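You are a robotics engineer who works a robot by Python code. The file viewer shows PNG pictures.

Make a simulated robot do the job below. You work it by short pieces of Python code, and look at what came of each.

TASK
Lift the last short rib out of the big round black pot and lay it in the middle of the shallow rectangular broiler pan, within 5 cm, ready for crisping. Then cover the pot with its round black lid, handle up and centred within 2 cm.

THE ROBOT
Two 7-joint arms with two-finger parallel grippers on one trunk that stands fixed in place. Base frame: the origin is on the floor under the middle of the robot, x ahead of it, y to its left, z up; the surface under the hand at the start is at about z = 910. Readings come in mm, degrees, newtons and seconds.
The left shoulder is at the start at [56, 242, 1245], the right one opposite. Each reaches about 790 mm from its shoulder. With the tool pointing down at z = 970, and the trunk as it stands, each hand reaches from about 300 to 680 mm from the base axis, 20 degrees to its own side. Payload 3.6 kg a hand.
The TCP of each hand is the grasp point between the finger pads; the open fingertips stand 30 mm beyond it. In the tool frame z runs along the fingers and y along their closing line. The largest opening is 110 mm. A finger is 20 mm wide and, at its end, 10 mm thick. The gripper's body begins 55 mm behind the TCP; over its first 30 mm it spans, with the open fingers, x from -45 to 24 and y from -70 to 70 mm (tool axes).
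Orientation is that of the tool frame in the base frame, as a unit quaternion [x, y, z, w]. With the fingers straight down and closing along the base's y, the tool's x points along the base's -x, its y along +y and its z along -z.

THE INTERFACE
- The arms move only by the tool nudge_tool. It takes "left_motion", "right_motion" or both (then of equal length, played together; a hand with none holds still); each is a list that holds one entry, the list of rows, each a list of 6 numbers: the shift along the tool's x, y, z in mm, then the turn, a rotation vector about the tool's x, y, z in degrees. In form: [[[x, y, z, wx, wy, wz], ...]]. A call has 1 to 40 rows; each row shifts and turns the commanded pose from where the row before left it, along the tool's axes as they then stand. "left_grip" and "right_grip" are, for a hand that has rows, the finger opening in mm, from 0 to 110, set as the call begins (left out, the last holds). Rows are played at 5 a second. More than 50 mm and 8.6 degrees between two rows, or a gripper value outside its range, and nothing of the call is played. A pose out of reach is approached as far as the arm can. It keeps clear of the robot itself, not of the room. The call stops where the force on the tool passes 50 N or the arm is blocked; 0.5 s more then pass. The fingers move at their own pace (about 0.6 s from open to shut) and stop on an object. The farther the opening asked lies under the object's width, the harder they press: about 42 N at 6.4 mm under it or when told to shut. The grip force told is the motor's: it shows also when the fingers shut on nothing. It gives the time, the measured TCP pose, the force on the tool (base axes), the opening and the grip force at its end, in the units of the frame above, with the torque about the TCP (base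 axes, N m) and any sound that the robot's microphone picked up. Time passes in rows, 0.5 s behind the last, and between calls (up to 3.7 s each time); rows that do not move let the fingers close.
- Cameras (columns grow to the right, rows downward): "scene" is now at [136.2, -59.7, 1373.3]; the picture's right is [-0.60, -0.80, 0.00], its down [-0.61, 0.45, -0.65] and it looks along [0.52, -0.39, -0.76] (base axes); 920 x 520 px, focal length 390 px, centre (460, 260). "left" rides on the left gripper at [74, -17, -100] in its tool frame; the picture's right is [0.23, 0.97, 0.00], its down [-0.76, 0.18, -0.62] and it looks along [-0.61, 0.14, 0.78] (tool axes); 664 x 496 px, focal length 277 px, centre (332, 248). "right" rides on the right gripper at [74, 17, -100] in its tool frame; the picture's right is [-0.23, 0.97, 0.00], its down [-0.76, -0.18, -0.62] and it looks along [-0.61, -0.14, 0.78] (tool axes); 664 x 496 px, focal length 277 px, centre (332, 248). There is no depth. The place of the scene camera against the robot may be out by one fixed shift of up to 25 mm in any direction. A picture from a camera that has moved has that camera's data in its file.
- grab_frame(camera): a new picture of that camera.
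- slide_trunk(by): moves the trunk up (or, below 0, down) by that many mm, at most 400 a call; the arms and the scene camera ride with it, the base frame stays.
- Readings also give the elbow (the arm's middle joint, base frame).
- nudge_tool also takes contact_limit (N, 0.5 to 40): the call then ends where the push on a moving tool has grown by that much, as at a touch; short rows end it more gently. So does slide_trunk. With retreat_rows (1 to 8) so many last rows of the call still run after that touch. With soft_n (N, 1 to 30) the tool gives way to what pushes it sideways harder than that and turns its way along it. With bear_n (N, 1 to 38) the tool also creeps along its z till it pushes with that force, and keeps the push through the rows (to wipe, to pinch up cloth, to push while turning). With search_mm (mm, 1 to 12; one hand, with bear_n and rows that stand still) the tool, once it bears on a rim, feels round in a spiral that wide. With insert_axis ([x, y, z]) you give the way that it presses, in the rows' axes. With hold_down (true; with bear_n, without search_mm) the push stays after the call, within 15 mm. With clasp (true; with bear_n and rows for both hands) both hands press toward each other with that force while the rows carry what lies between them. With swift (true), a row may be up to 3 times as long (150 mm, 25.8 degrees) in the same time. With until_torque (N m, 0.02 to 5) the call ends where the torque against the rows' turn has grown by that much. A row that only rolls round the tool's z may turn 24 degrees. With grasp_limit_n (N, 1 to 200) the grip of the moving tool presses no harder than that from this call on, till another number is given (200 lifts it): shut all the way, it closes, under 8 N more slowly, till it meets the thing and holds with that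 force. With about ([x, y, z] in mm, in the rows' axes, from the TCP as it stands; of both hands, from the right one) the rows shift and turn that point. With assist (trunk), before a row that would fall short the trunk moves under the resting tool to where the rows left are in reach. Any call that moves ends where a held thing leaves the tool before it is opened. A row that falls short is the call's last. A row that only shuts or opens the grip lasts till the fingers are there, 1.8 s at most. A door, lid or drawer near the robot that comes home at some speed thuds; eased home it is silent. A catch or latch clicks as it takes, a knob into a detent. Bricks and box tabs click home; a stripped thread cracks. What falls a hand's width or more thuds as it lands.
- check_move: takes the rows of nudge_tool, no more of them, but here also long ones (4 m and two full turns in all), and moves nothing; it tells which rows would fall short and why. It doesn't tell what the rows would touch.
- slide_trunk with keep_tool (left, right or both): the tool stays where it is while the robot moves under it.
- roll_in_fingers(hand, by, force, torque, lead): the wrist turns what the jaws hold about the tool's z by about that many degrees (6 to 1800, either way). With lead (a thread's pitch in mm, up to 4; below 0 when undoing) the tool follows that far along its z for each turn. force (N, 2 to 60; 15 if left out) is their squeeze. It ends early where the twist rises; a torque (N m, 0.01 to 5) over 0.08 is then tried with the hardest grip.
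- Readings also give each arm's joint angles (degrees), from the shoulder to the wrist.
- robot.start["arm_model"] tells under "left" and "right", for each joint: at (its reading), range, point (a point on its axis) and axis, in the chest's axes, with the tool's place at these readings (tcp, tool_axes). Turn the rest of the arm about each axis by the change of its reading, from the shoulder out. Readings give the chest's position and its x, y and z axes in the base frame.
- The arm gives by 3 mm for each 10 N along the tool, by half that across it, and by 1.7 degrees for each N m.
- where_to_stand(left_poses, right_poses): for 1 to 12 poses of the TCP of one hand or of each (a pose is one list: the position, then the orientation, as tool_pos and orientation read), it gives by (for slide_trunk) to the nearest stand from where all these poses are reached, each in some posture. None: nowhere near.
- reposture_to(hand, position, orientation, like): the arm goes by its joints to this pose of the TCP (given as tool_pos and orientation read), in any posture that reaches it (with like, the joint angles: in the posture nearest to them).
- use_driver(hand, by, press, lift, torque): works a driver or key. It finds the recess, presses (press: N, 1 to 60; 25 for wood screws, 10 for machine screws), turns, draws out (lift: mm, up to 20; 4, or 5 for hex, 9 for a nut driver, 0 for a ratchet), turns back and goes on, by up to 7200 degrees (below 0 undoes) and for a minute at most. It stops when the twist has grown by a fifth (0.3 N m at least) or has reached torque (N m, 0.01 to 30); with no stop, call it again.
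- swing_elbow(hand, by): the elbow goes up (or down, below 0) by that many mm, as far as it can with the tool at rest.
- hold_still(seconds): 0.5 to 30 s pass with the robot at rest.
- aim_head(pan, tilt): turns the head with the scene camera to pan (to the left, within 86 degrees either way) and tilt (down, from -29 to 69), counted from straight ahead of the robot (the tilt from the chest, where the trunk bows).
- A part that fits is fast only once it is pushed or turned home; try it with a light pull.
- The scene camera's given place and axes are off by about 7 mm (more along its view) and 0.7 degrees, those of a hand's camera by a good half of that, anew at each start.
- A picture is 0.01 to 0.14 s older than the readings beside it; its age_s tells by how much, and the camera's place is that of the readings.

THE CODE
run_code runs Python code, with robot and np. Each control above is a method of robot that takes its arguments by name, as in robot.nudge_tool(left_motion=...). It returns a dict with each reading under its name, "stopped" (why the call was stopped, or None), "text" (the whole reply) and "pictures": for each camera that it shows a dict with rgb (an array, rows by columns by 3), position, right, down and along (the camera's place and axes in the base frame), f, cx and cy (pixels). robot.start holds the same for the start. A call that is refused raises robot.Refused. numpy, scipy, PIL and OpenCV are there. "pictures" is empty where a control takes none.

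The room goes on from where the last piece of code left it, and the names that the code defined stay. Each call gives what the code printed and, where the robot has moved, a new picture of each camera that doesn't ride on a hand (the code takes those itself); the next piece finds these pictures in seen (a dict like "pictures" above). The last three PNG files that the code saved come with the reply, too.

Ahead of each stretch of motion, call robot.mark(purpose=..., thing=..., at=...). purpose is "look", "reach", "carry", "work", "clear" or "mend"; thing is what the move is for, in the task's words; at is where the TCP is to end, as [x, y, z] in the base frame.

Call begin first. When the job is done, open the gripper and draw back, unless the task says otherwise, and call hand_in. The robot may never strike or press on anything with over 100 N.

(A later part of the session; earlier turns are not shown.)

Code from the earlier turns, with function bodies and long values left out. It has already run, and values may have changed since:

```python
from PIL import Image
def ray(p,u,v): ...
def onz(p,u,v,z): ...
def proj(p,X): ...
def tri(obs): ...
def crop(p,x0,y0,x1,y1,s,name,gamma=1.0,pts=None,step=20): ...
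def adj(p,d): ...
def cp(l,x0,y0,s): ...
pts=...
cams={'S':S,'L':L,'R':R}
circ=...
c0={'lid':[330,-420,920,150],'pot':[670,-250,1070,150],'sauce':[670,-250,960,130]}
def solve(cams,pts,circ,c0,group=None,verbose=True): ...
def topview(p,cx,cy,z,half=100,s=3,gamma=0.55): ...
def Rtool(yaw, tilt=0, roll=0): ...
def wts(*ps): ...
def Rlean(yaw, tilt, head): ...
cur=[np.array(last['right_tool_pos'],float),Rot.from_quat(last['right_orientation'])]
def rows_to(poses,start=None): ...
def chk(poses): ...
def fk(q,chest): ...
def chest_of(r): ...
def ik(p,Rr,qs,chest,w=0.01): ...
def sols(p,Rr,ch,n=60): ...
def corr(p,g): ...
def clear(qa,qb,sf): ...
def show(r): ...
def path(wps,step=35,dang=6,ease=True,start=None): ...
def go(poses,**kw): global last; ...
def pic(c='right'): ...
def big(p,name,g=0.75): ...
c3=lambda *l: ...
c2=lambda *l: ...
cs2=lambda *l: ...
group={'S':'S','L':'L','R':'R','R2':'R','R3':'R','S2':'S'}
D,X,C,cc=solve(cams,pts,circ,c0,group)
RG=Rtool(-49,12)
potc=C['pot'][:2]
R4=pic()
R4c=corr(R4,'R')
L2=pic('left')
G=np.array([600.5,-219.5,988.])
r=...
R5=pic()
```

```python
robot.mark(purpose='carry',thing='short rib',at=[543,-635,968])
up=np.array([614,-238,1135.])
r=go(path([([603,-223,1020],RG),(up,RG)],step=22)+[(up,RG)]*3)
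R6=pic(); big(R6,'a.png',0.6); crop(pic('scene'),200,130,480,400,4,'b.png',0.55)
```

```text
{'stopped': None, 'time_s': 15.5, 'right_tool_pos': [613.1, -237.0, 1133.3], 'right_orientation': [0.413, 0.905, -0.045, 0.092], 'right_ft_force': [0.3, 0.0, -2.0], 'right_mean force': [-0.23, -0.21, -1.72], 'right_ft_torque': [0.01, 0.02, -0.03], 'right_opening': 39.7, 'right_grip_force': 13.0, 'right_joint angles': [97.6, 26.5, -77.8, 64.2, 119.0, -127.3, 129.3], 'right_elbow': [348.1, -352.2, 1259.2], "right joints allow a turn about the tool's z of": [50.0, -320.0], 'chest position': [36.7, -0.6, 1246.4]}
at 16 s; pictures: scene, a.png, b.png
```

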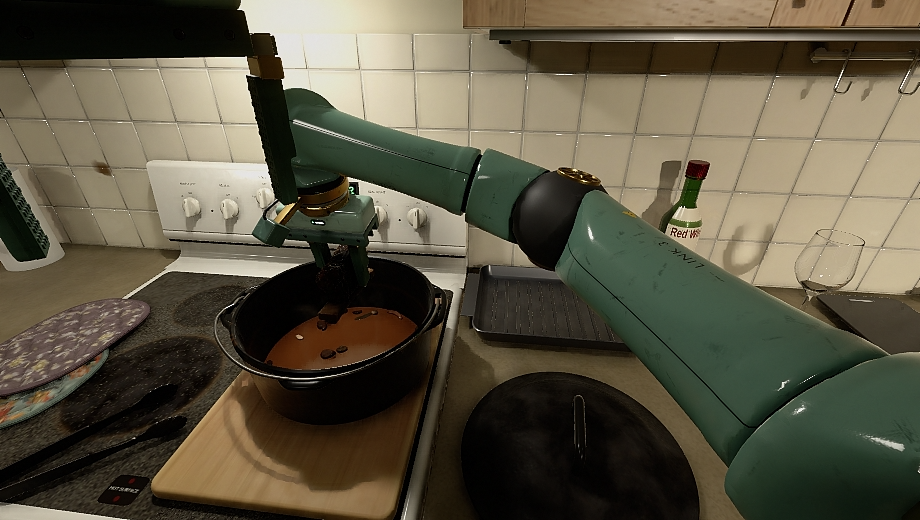

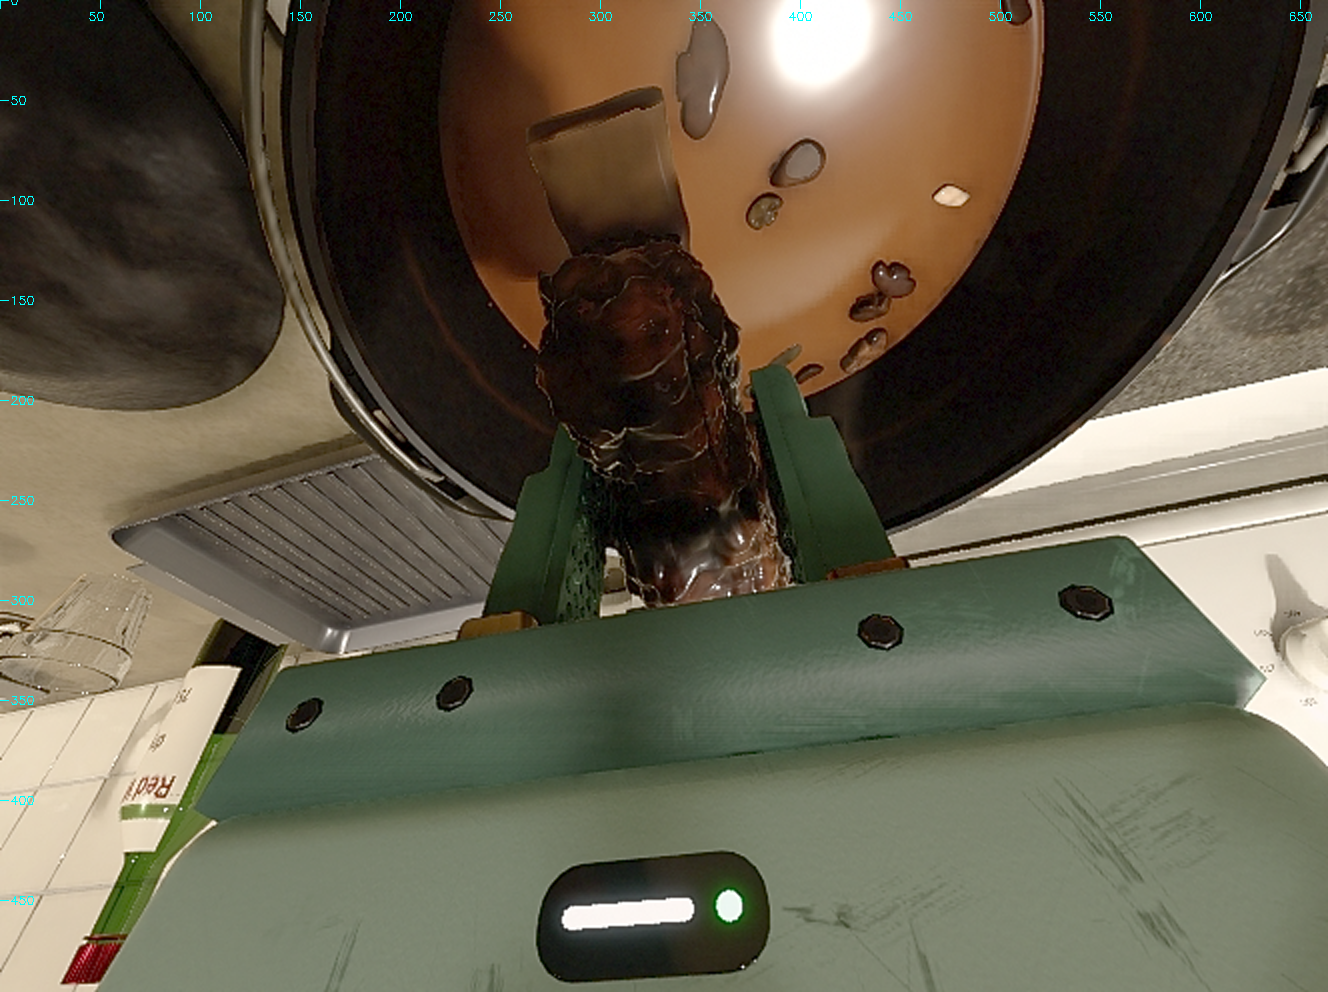

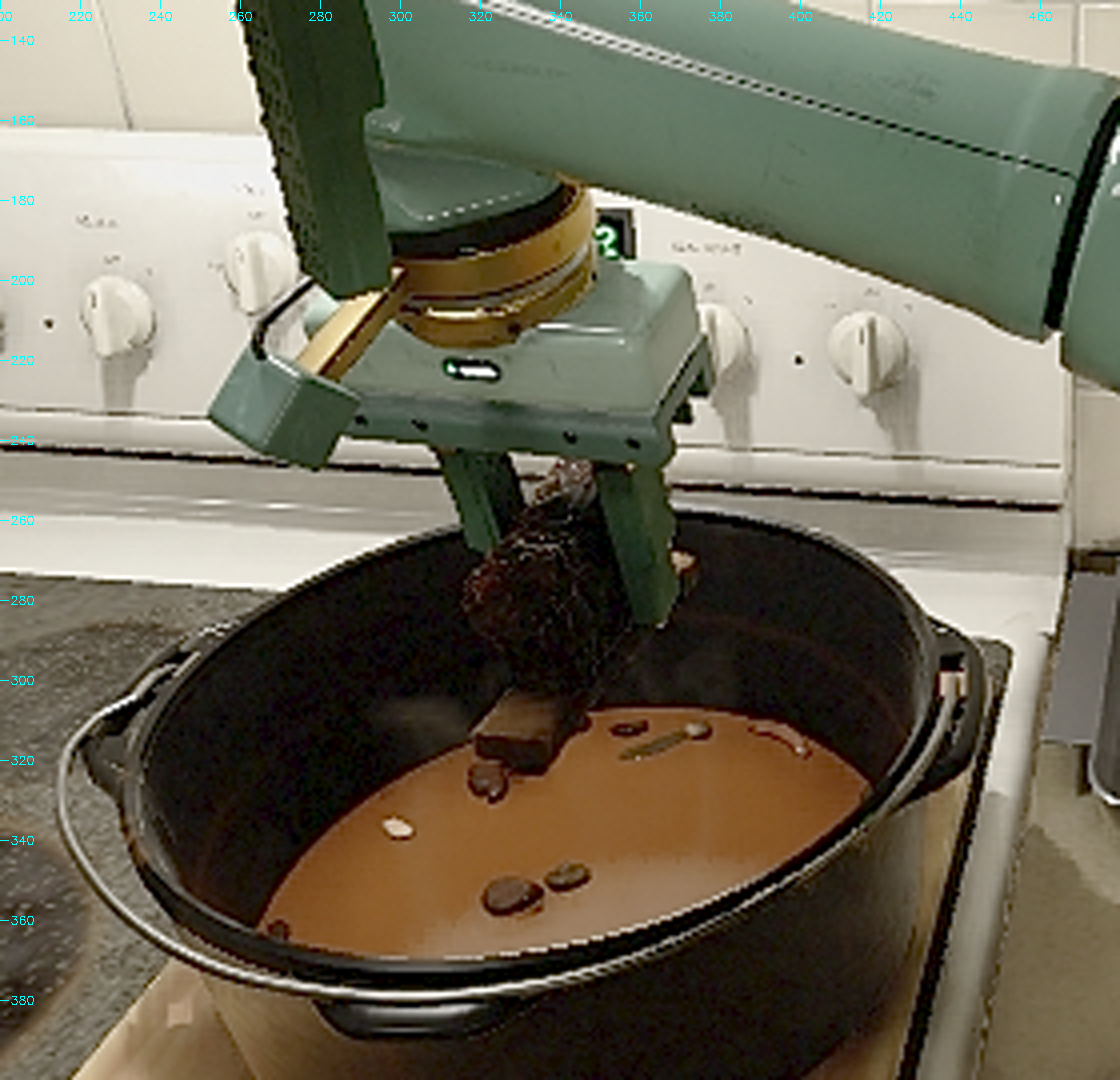

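```python
RP=Rtool(-27,12.5); T=np.array([544,-636.])
ps=path([([590,-440,1130],Rtool(-39,12)),([552,-605,1050],Rtool(-29,12.5)),([*T,988],RP)],step=36)
t=chk(ps+[([*T,960],RP)]); print(t,len(ps))
print(np.array([p for p,_ in ps]))
if t.startswith('every'):
    r=go(ps)
R7=pic(); big(R7,'a.png',0.7)
Image.fromarray(topview(corr(R7,'R'),550,-641,915,200,2.5,0.7)).save('b.png')
```

```text
every row is in reach 15
[[ 612.8 -254.1 1135. ]
 [ 610.4 -282.3 1134.8]
 [ 606.8 -317.  1134.3]
 [ 602.8 -351.  1133.5]
 [ 598.4 -384.4 1132.4]
 [ 593.6 -417.1 1131.1]
 [ 588.5 -449.2 1129.3]
 [ 582.  -482.5 1122.5]
 [ 574.4 -516.1 1110.3]
 [ 566.5 -548.3 1093.9]
 [ 559.2 -577.1 1074.8]
 [ 553.  -600.9 1054.3]
 [ 548.5 -619.  1029.5]
 [ 545.5 -630.6 1003.5]
 [ 544.  -636.   988. ]]
{'stopped': None, 'time_s': 19.1, 'right_tool_pos': [543.4, -635.2, 987.9], 'right_orientation': [0.233, 0.966, -0.028, 0.106], 'right_ft_force': [0.4, -0.4, -1.8], 'right_ft_torque': [0.01, 0.01, 0.03], 'right_opening': 39.7, 'right_grip_force': 13.7, 'right_joint angles': [74.6, 54.0, -55.6, 35.1, 95.2, -91.9, 32.1], 'right_elbow': [253.2, -482.4, 1186.2], "right joints allow a turn about the tool's z of": [140.0, -200.0], 'chest position': [36.6, -0.9, 1246.5]}
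at 19 s; pictures: scene, a.png, b.png
```

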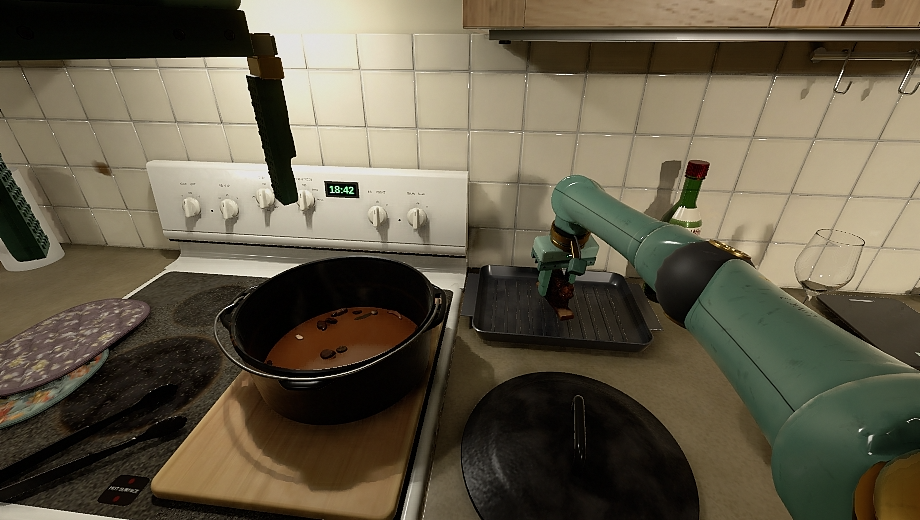

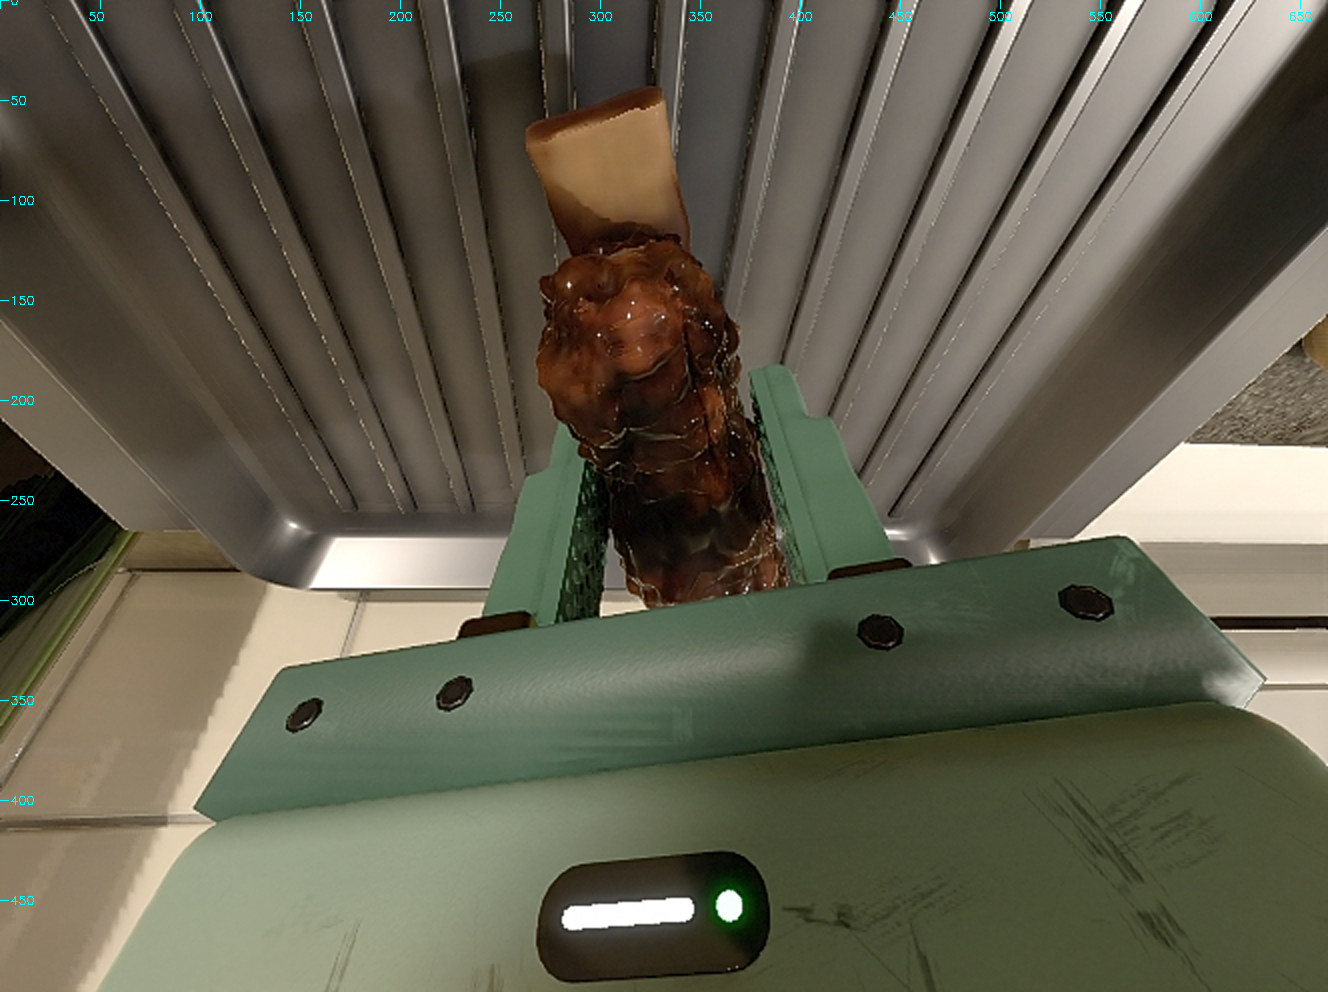

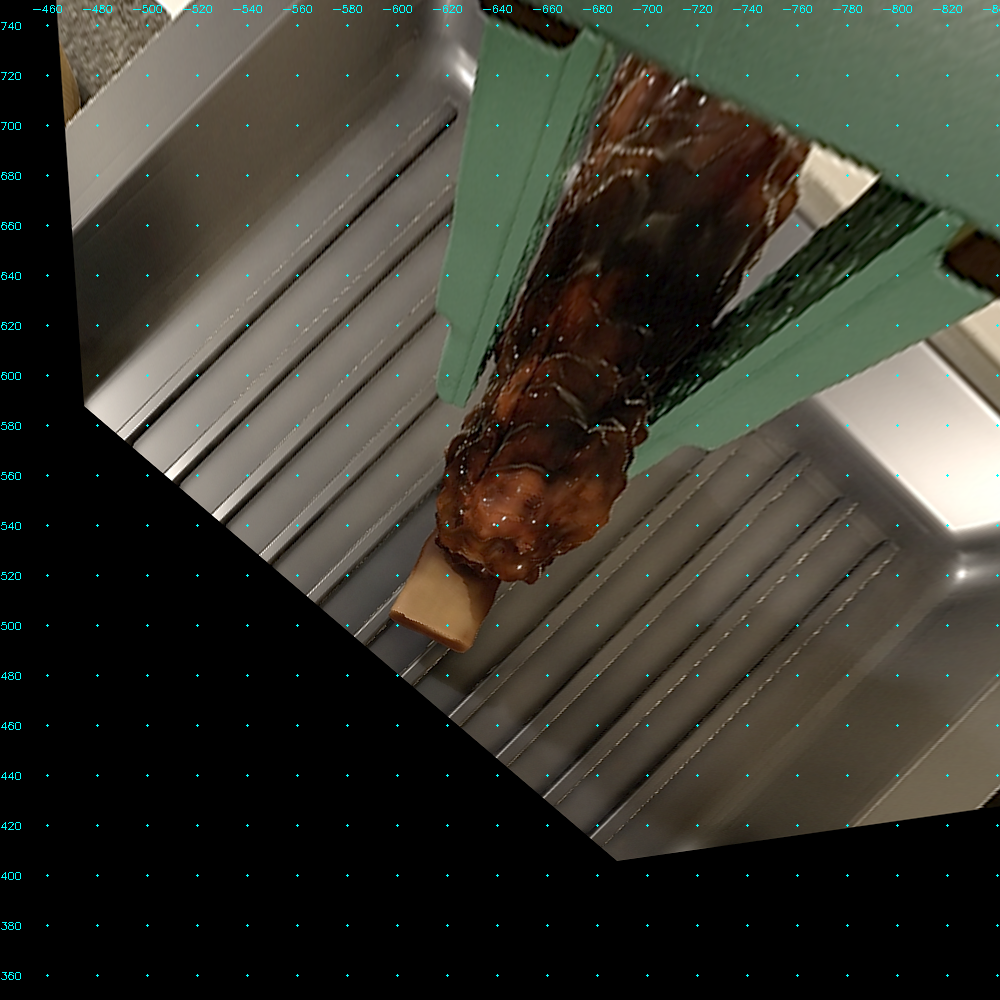

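```python
ps=[([*T,z],RP) for z in (983,978,974,971,968,965,962,959,956)]
print(chk(ps))
r=go(ps,contact_limit=2.5)
R8=pic(); big(R8,'a.png',0.7)
```

```text
every row is in reach
resync
time_s: 21.1
left_tool_pos: [405.2, -73.8, 1344.2]
left_orientation: [-0.002, 1.0, 0.001, -0.001]
left_ft_force: [0.0, 0.5, -0.2]
left_ft_torque: [0.0, 0.01, -0.01]
left_opening: 110.0
left_grip_force: 0.0
left_joint angles: [140.0, -7.0, -98.3, 58.4, -90.4, 127.2, -158.1]
left_elbow: [277.1, 175.1, 1455.7]
right_tool_pos: [544.0, -634.9, 965.4]
right_orientation: [0.234, 0.966, -0.028, 0.106]
right_ft_force: [0.1, -0.5, -2.0]
right_ft_torque: [0.02, -0.01, -0.02]
right_opening: 39.8
right_grip_force: 12.8
right_joint angles: [72.9, 52.3, -55.2, 32.0, 93.9, -88.4, 29.3]
right_elbow: [254.9, -474.3, 1181.0]
right joints allow a turn about the tool's z of: [140.0, -200.0]
trunk travel left (down, up): [-360.0, 403.0]
chest position: [36.4, -0.7, 1246.4]
chest axes: [[0.995, 0.0001, -0.0996], [-0.0001, 1.0, 0.0002], [0.0996, -0.0002, 0.995]]
head pan, tilt: [-38.1, 29.1]
stopped in row 8 (right hand): the force on the tool changed by as much as was asked; the commanded pose now lies on the row's line, as far along as the tool got
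{'stopped': "stopped in row 8 (right hand): the force on the tool changed by as much as was asked; the commanded pose now lies on the row's line, as far along as the tool got", 'time_s': 21.1, 'right_tool_pos': [544.0, -634.9, 965.4], 'right_orientation': [0.234, 0.966, -0.028, 0.106], 'right_ft_force': [0.1, -0.5, -2.0], 'right_ft_torque': [0.02, -0.01, -0.02], 'right_opening': 39.8, 'right_grip_force': 12.8, 'right_joint angles': [72.9, 52.3, -55.2, 32.0, 93.9, -88.4, 29.3], 'right_elbow': [254.9, -474.3, 1181.0], "right joints allow a turn about the tool's z of": [140.0, -200.0], 'chest position': [36.4, -0.7, 1246.4]}
at 21 s; pictures: scene, a.png
```

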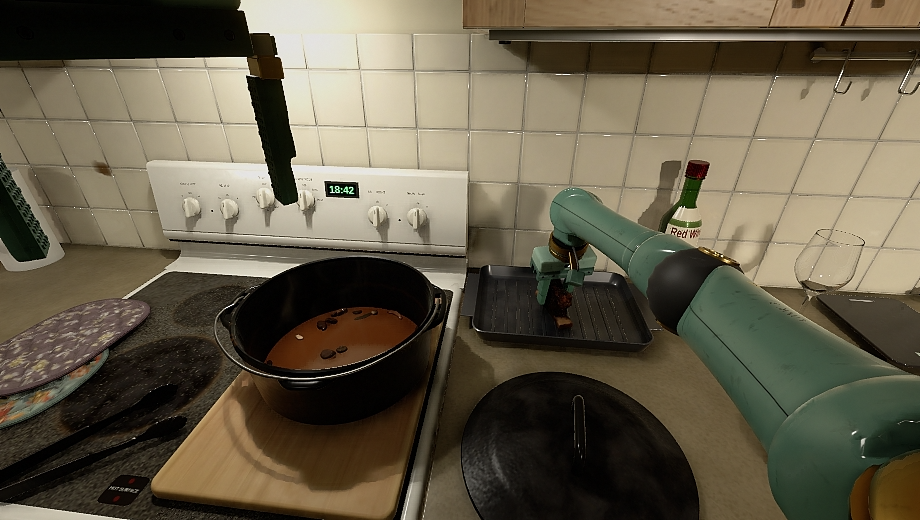

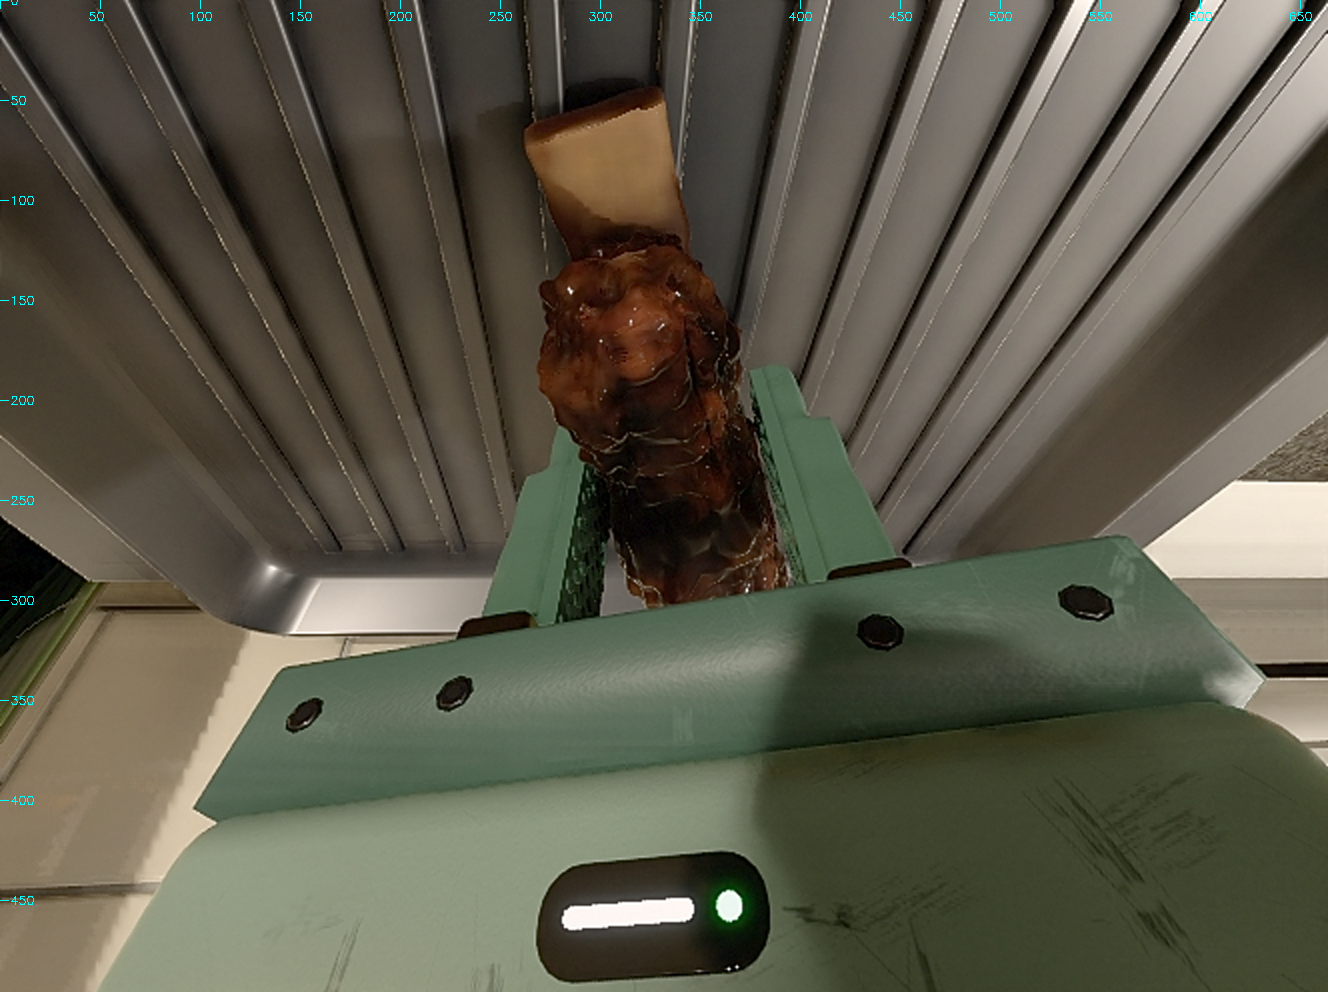

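```python
print('foot near',tri([(cc['S'],573.5,291),(cc['R2'],187.5,44.5)]))
cur[:]=[np.array([*T,965.4]),RP]
robot.mark(purpose='clear',thing='short rib',at=[530,-626,1035])
r=go([([*T,964.6],RP)]*2+path([([541,-634,990],RP),([528,-625,1035],RP)],step=25,start=(np.array([*T,964.6]),RP)),right_grip=64)
R9=pic(); big(R9,'a.png',0.7)
RL=Rtool(-51.4,13)
robot.mark(purpose='reach',thing='round black lid',at=[312,-396,984])
ps=path([([400,-495,1055],Rtool(-42,13)),([311,-395,1030],RL)],step=38)
t=chk(ps+[([311,-395,978],RL)]); print(t)
if t.startswith('every'): r=go(ps,right_grip=50,grasp_limit_n=200)
R10=pic(); big(R10,'b.png',0.55)
```

```text
foot near (array([ 286.4, -363. ,  949. ]), [array([-0., -0.]), array([-0.,  0.])])
{'stopped': None, 'time_s': 23.2, 'right_tool_pos': [526.1, -624.6, 1036.1], 'right_orientation': [0.233, 0.966, -0.027, 0.106], 'right_ft_force': [0.3, 0.6, -0.1], 'right_ft_torque': [0.01, -0.02, -0.01], 'right_opening': 63.6, 'right_grip_force': 0.1, 'right_joint angles': [73.8, 61.9, -53.5, 51.8, 100.0, -101.7, 44.2], 'right_elbow': [220.1, -508.5, 1197.8], "right joints allow a turn about the tool's z of": [130.0, -210.0], 'chest position': [36.2, -0.8, 1246.5]}
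every row is in reach
{'stopped': None, 'time_s': 25.7, 'right_tool_pos': [309.8, -391.9, 1031.0], 'right_orientation': [0.43, 0.896, -0.05, 0.102], 'right_ft_force': [0.6, 0.0, -0.1], 'right_ft_torque': [-0.03, -0.01, -0.02], 'right_opening': 50.3, 'right_grip_force': 0.0, 'right_joint angles': [57.4, 93.0, -59.5, 141.1, 104.9, -104.2, 134.0], 'right_elbow': [73.6, -556.7, 1250.5], "right joints allow a turn about the tool's z of": [30.0, -300.0], 'chest position': [36.3, -0.7, 1246.5]}
at 26 s; pictures: scene, a.png, b.png
```

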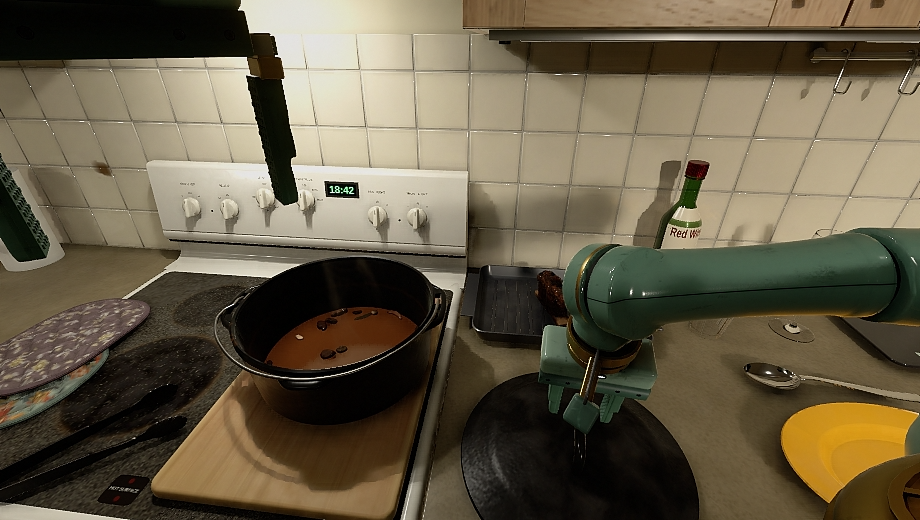

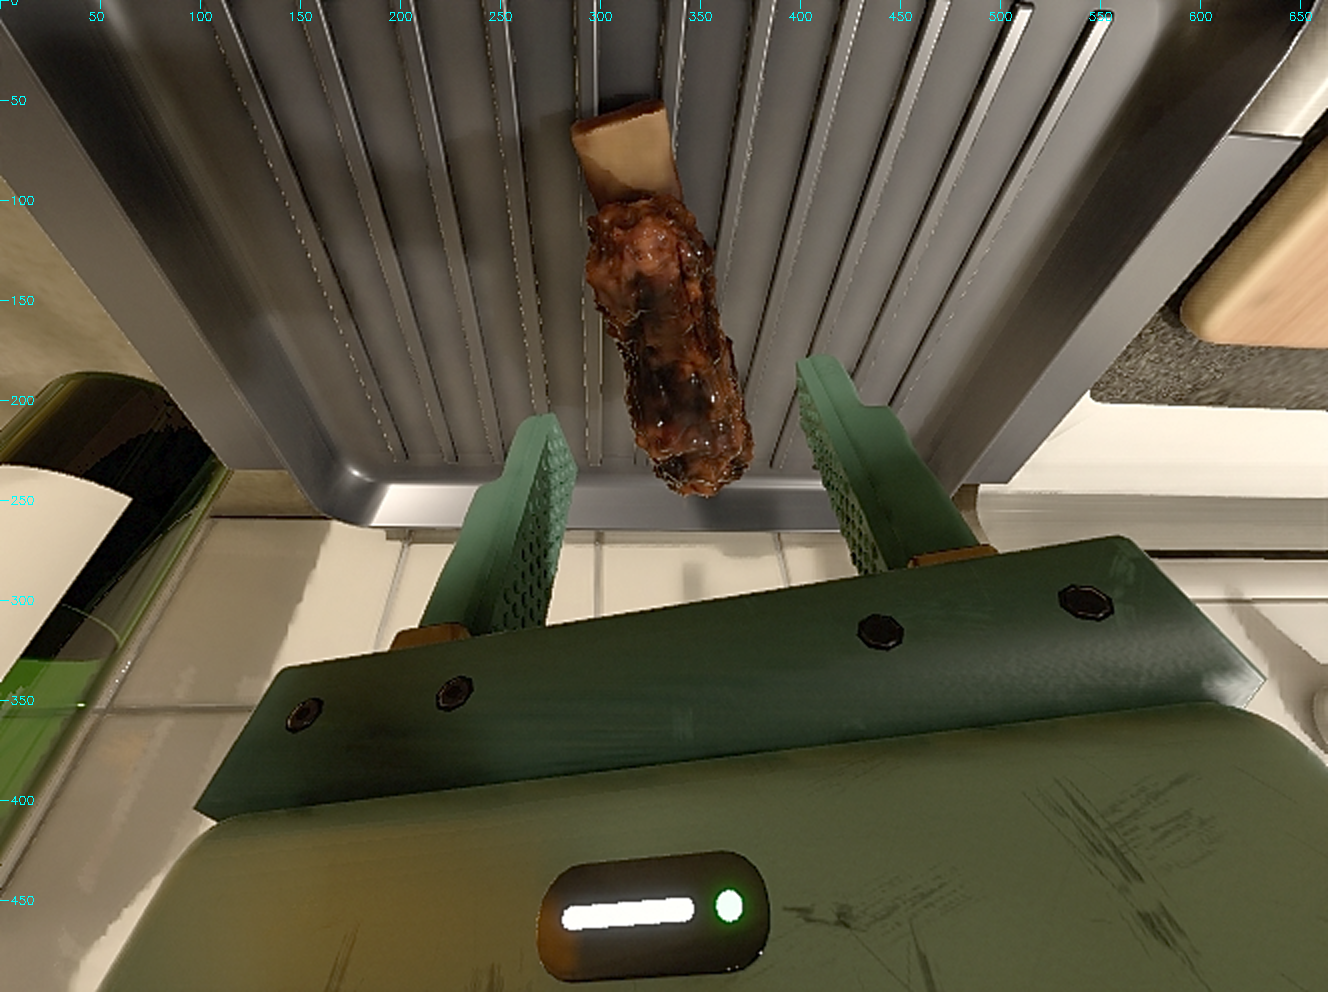

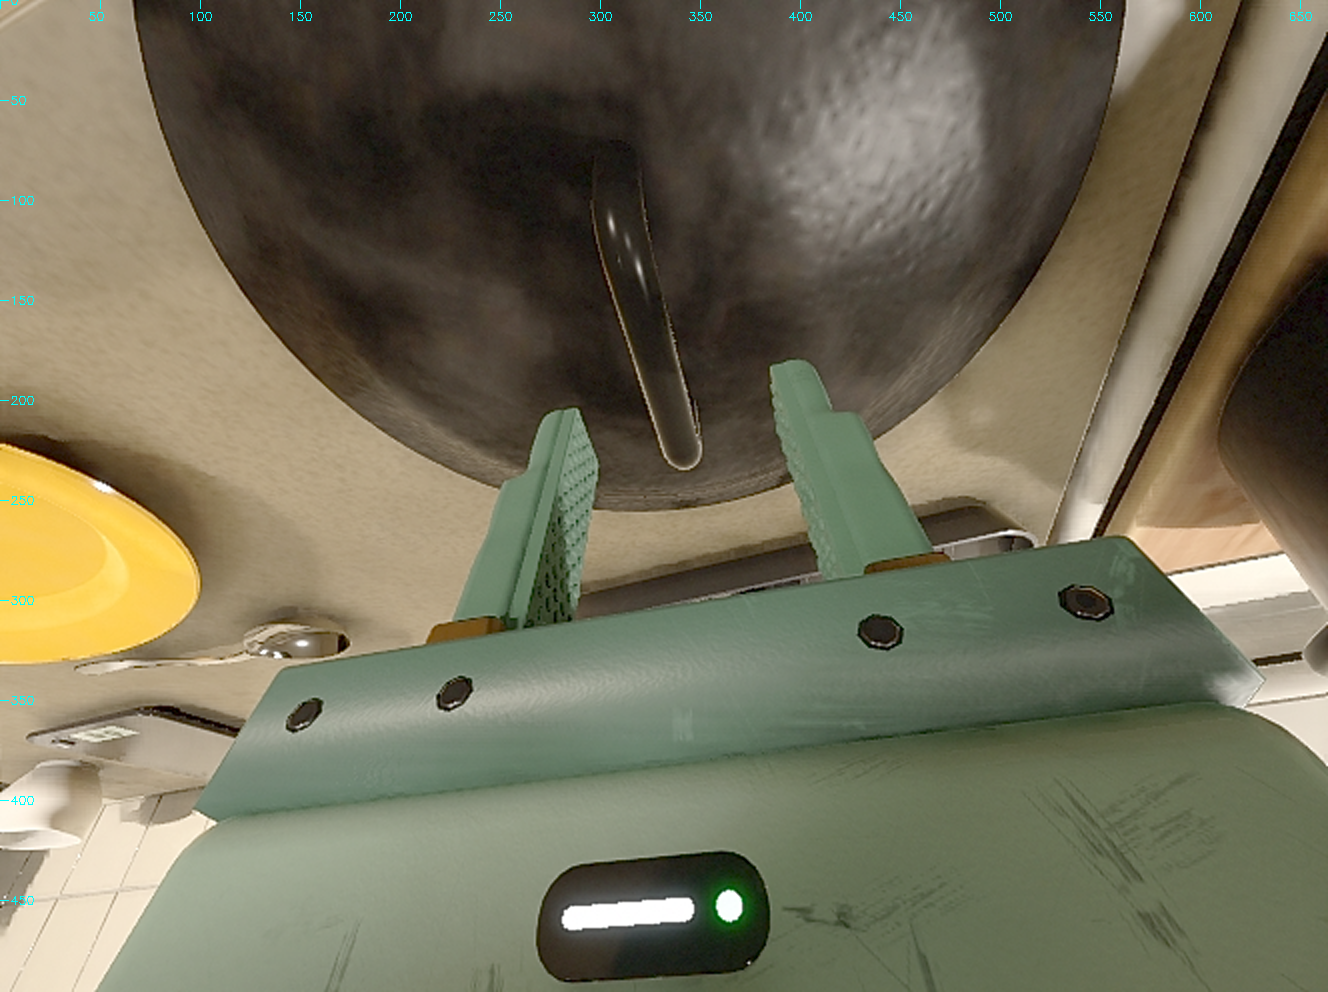

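```python
cams.update(R10=R10,R6=R6); group.update(R10='R',R6='R')
lid10=cp([(134,0),(150,85),(190,185),(260,295),(350,390),(440,455),(610,508),(680,511),(780,488),(900,425),(1000,325),(1075,205),(1115,90),(1126,10)],0,0,2)
circ['lid'].append(('R10',lid10,0))
circ['pot'].append(('R6',cp([(950,497),(1050,437),(1150,355),(1215,280),(900,522)],0,0,2),0))
pts['hfar']={'S':(583.2,232),'R':(305.5,113),'R2':(184,150),'R10':(341,225.5)}
D,X,C,cc=solve(cams,pts,circ,c0,group,verbose=False)
print(C,X['hfar'],D['R'])
print('near',tri([(cc['S'],579,280),(cc['R'],351,44),(cc['R2'],175,46),(cc['R10'],310,108)]))
print('foot',tri([(cc['S'],573.5,291),(cc['R2'],187.5,44.5),(cc['R10'],308,81)]))
Image.fromarray(np.hstack([topview(cc[k],313,-397,976,70,4,0.45) for k in ('R','R2','R10')])).save('a.png')
for t in (13,):
  print(chk([([312,-396,982],RL),([325,-400,1060],RL),([370,-395,1140],Rtool(-45,t)),([660,-232,1145],Rtool(-10,t)),([660,-232,1105],Rtool(-10,t))]))
```

```text
{'lid': array([ 312.6, -398.6,  914.8,  152.5]), 'pot': array([ 658. , -231.5, 1048.5,  150.3]), 'sauce': array([ 661.1, -232.7,  937.5,  135.9])} [ 338.3 -431.3  975.6] [-1.7  0.1 -0.7  0.2  0.2  0.1]
near (array([ 284.4, -363.3,  975.1]), [array([-0.1, -0.7]), array([-0.8,  1.7]), array([-1.5, -1.3]), array([-0.2, -4.6])])
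foot (array([ 284.8, -363.6,  948.1]), [array([0.6, 0.4]), array([-0.2, -0.4]), array([2.1, 0.8])])
every row is in reach
at 26 s; pictures: scene, a.png
```

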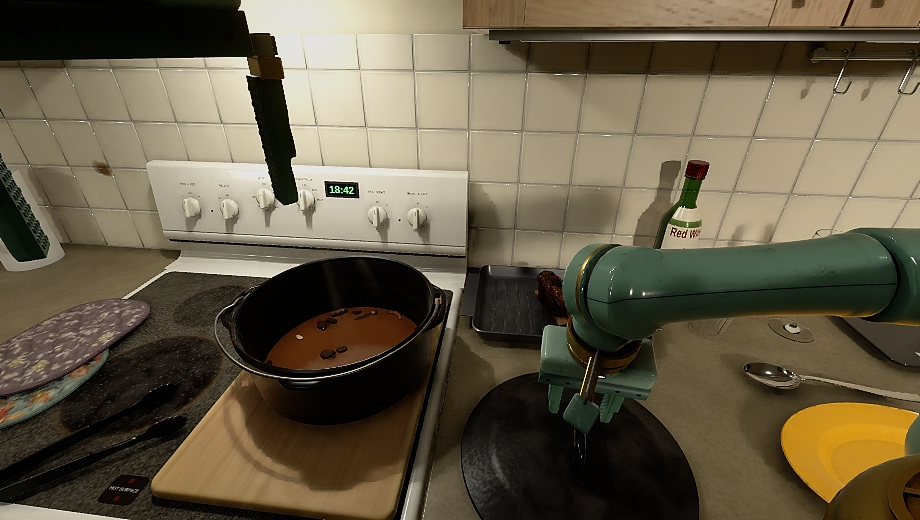

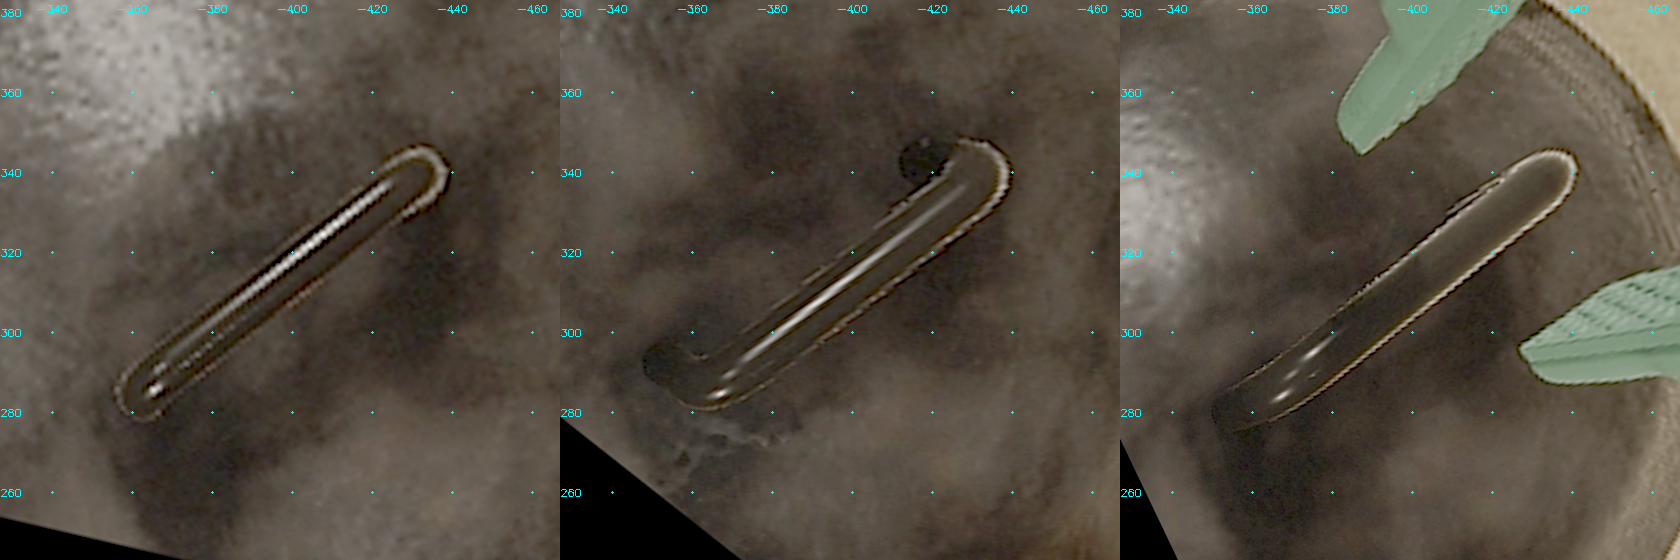

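```python
GL=np.array([312,-398,984.5])
robot.mark(purpose='reach',thing='round black lid',at=[311,-396,985])
r=go(path([(GL,RL)],step=16),contact_limit=5)
if not r['stopped']:
    r=go([(GL,RL)]*3,right_grip=0,grasp_limit_n=200)
gl=r
R11=pic(); big(R11,'a.png',0.55)
```

```text
{'stopped': None, 'time_s': 27.9, 'right_tool_pos': [310.5, -399.6, 986.6], 'right_orientation': [0.429, 0.896, -0.049, 0.101], 'right_ft_force': [-0.1, -0.6, 0.6], 'right_ft_torque': [0.01, -0.02, 0.0], 'right_opening': 50.3, 'right_grip_force': 0.1, 'right_joint angles': [52.1, 91.4, -64.6, 138.1, 92.8, -95.5, 131.1], 'right_elbow': [78.3, -553.5, 1240.3], "right joints allow a turn about the tool's z of": [40.0, -300.0], 'chest position': [36.3, -0.7, 1246.4]}
{'stopped': None, 'time_s': 29.1, 'right_tool_pos': [310.5, -398.2, 986.7], 'right_orientation': [0.432, 0.895, -0.05, 0.101], 'right_ft_force': [-2.8, -1.3, -0.9], 'right_mean force': [-2.01, -0.84, -0.33], 'right_ft_torque': [0.0, -0.02, -0.03], 'right_opening': 12.7, 'right_grip_force': 41.9, 'right_joint angles': [52.1, 91.6, -64.6, 138.2, 92.9, -95.5, 131.4], 'right_elbow': [78.2, -550.9, 1242.2], "right joints allow a turn about the tool's z of": [40.0, -300.0], 'chest position': [35.6, -1.0, 1247.0]}
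at 29 s; pictures: scene, a.png
```

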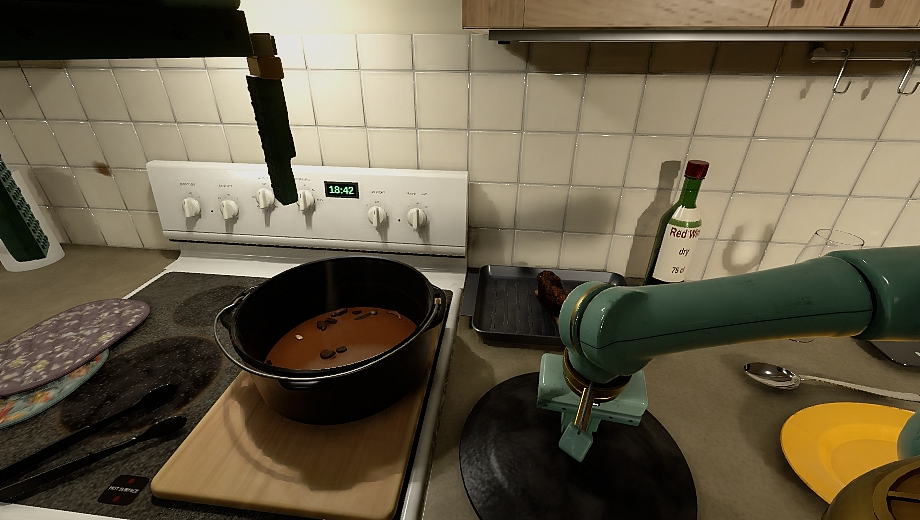

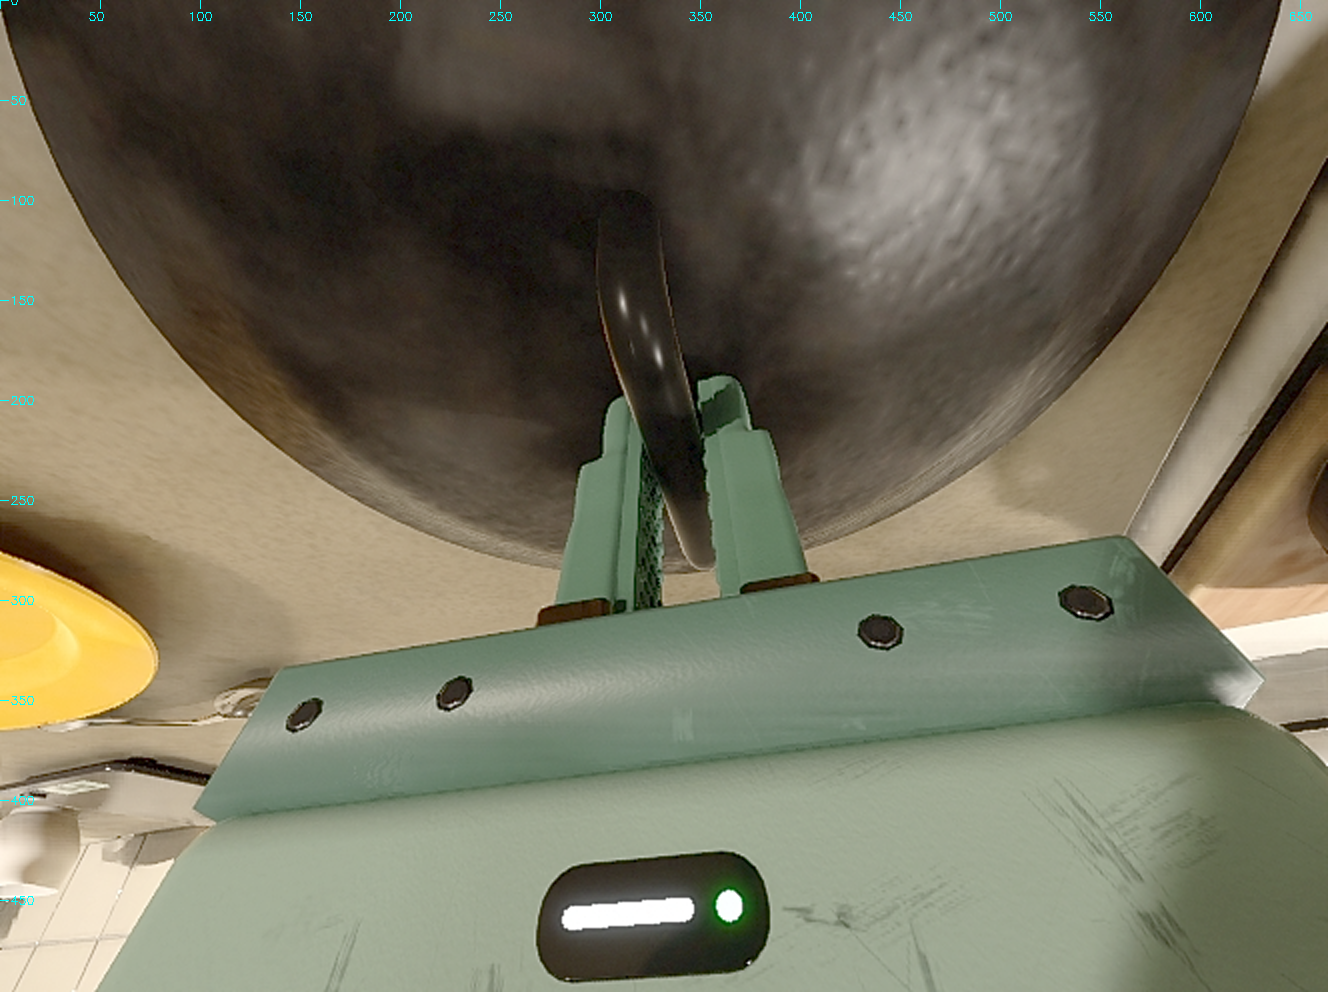

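```python
robot.mark(purpose='carry',thing='round black lid',at=[657,-231,1122])
ps=[(GL+[0,0,5],RL),(GL+[0,0,13],RL)]
ps+=path([([320,-400,1070],RL),([350,-400,1155],Rtool(-46,13))],step=26,start=ps[-1])
t=chk(ps); print(t)
if t.startswith('every'): r=go(ps)
R12=pic(); big(R12,'a.png',0.55); big(pic('left'),'b.png',0.8)
```

```text
every row is in reach
{'stopped': None, 'time_s': 32.1, 'right_tool_pos': [351.5, -398.4, 1155.8], 'right_orientation': [0.387, 0.915, -0.041, 0.104], 'right_ft_force': [0.1, -0.3, -25.6], 'right_ft_torque': [0.03, 0.04, 0.03], 'right_opening': 12.6, 'right_grip_force': 42.3, 'right_joint angles': [74.0, 83.2, -46.2, 130.0, 142.7, -139.6, 143.1], 'right_elbow': [114.1, -549.5, 1243.2], "right joints allow a turn about the tool's z of": [30.0, -330.0], 'chest position': [36.5, -1.9, 1249.2]}
at 32 s; pictures: scene, a.png, b.png
```

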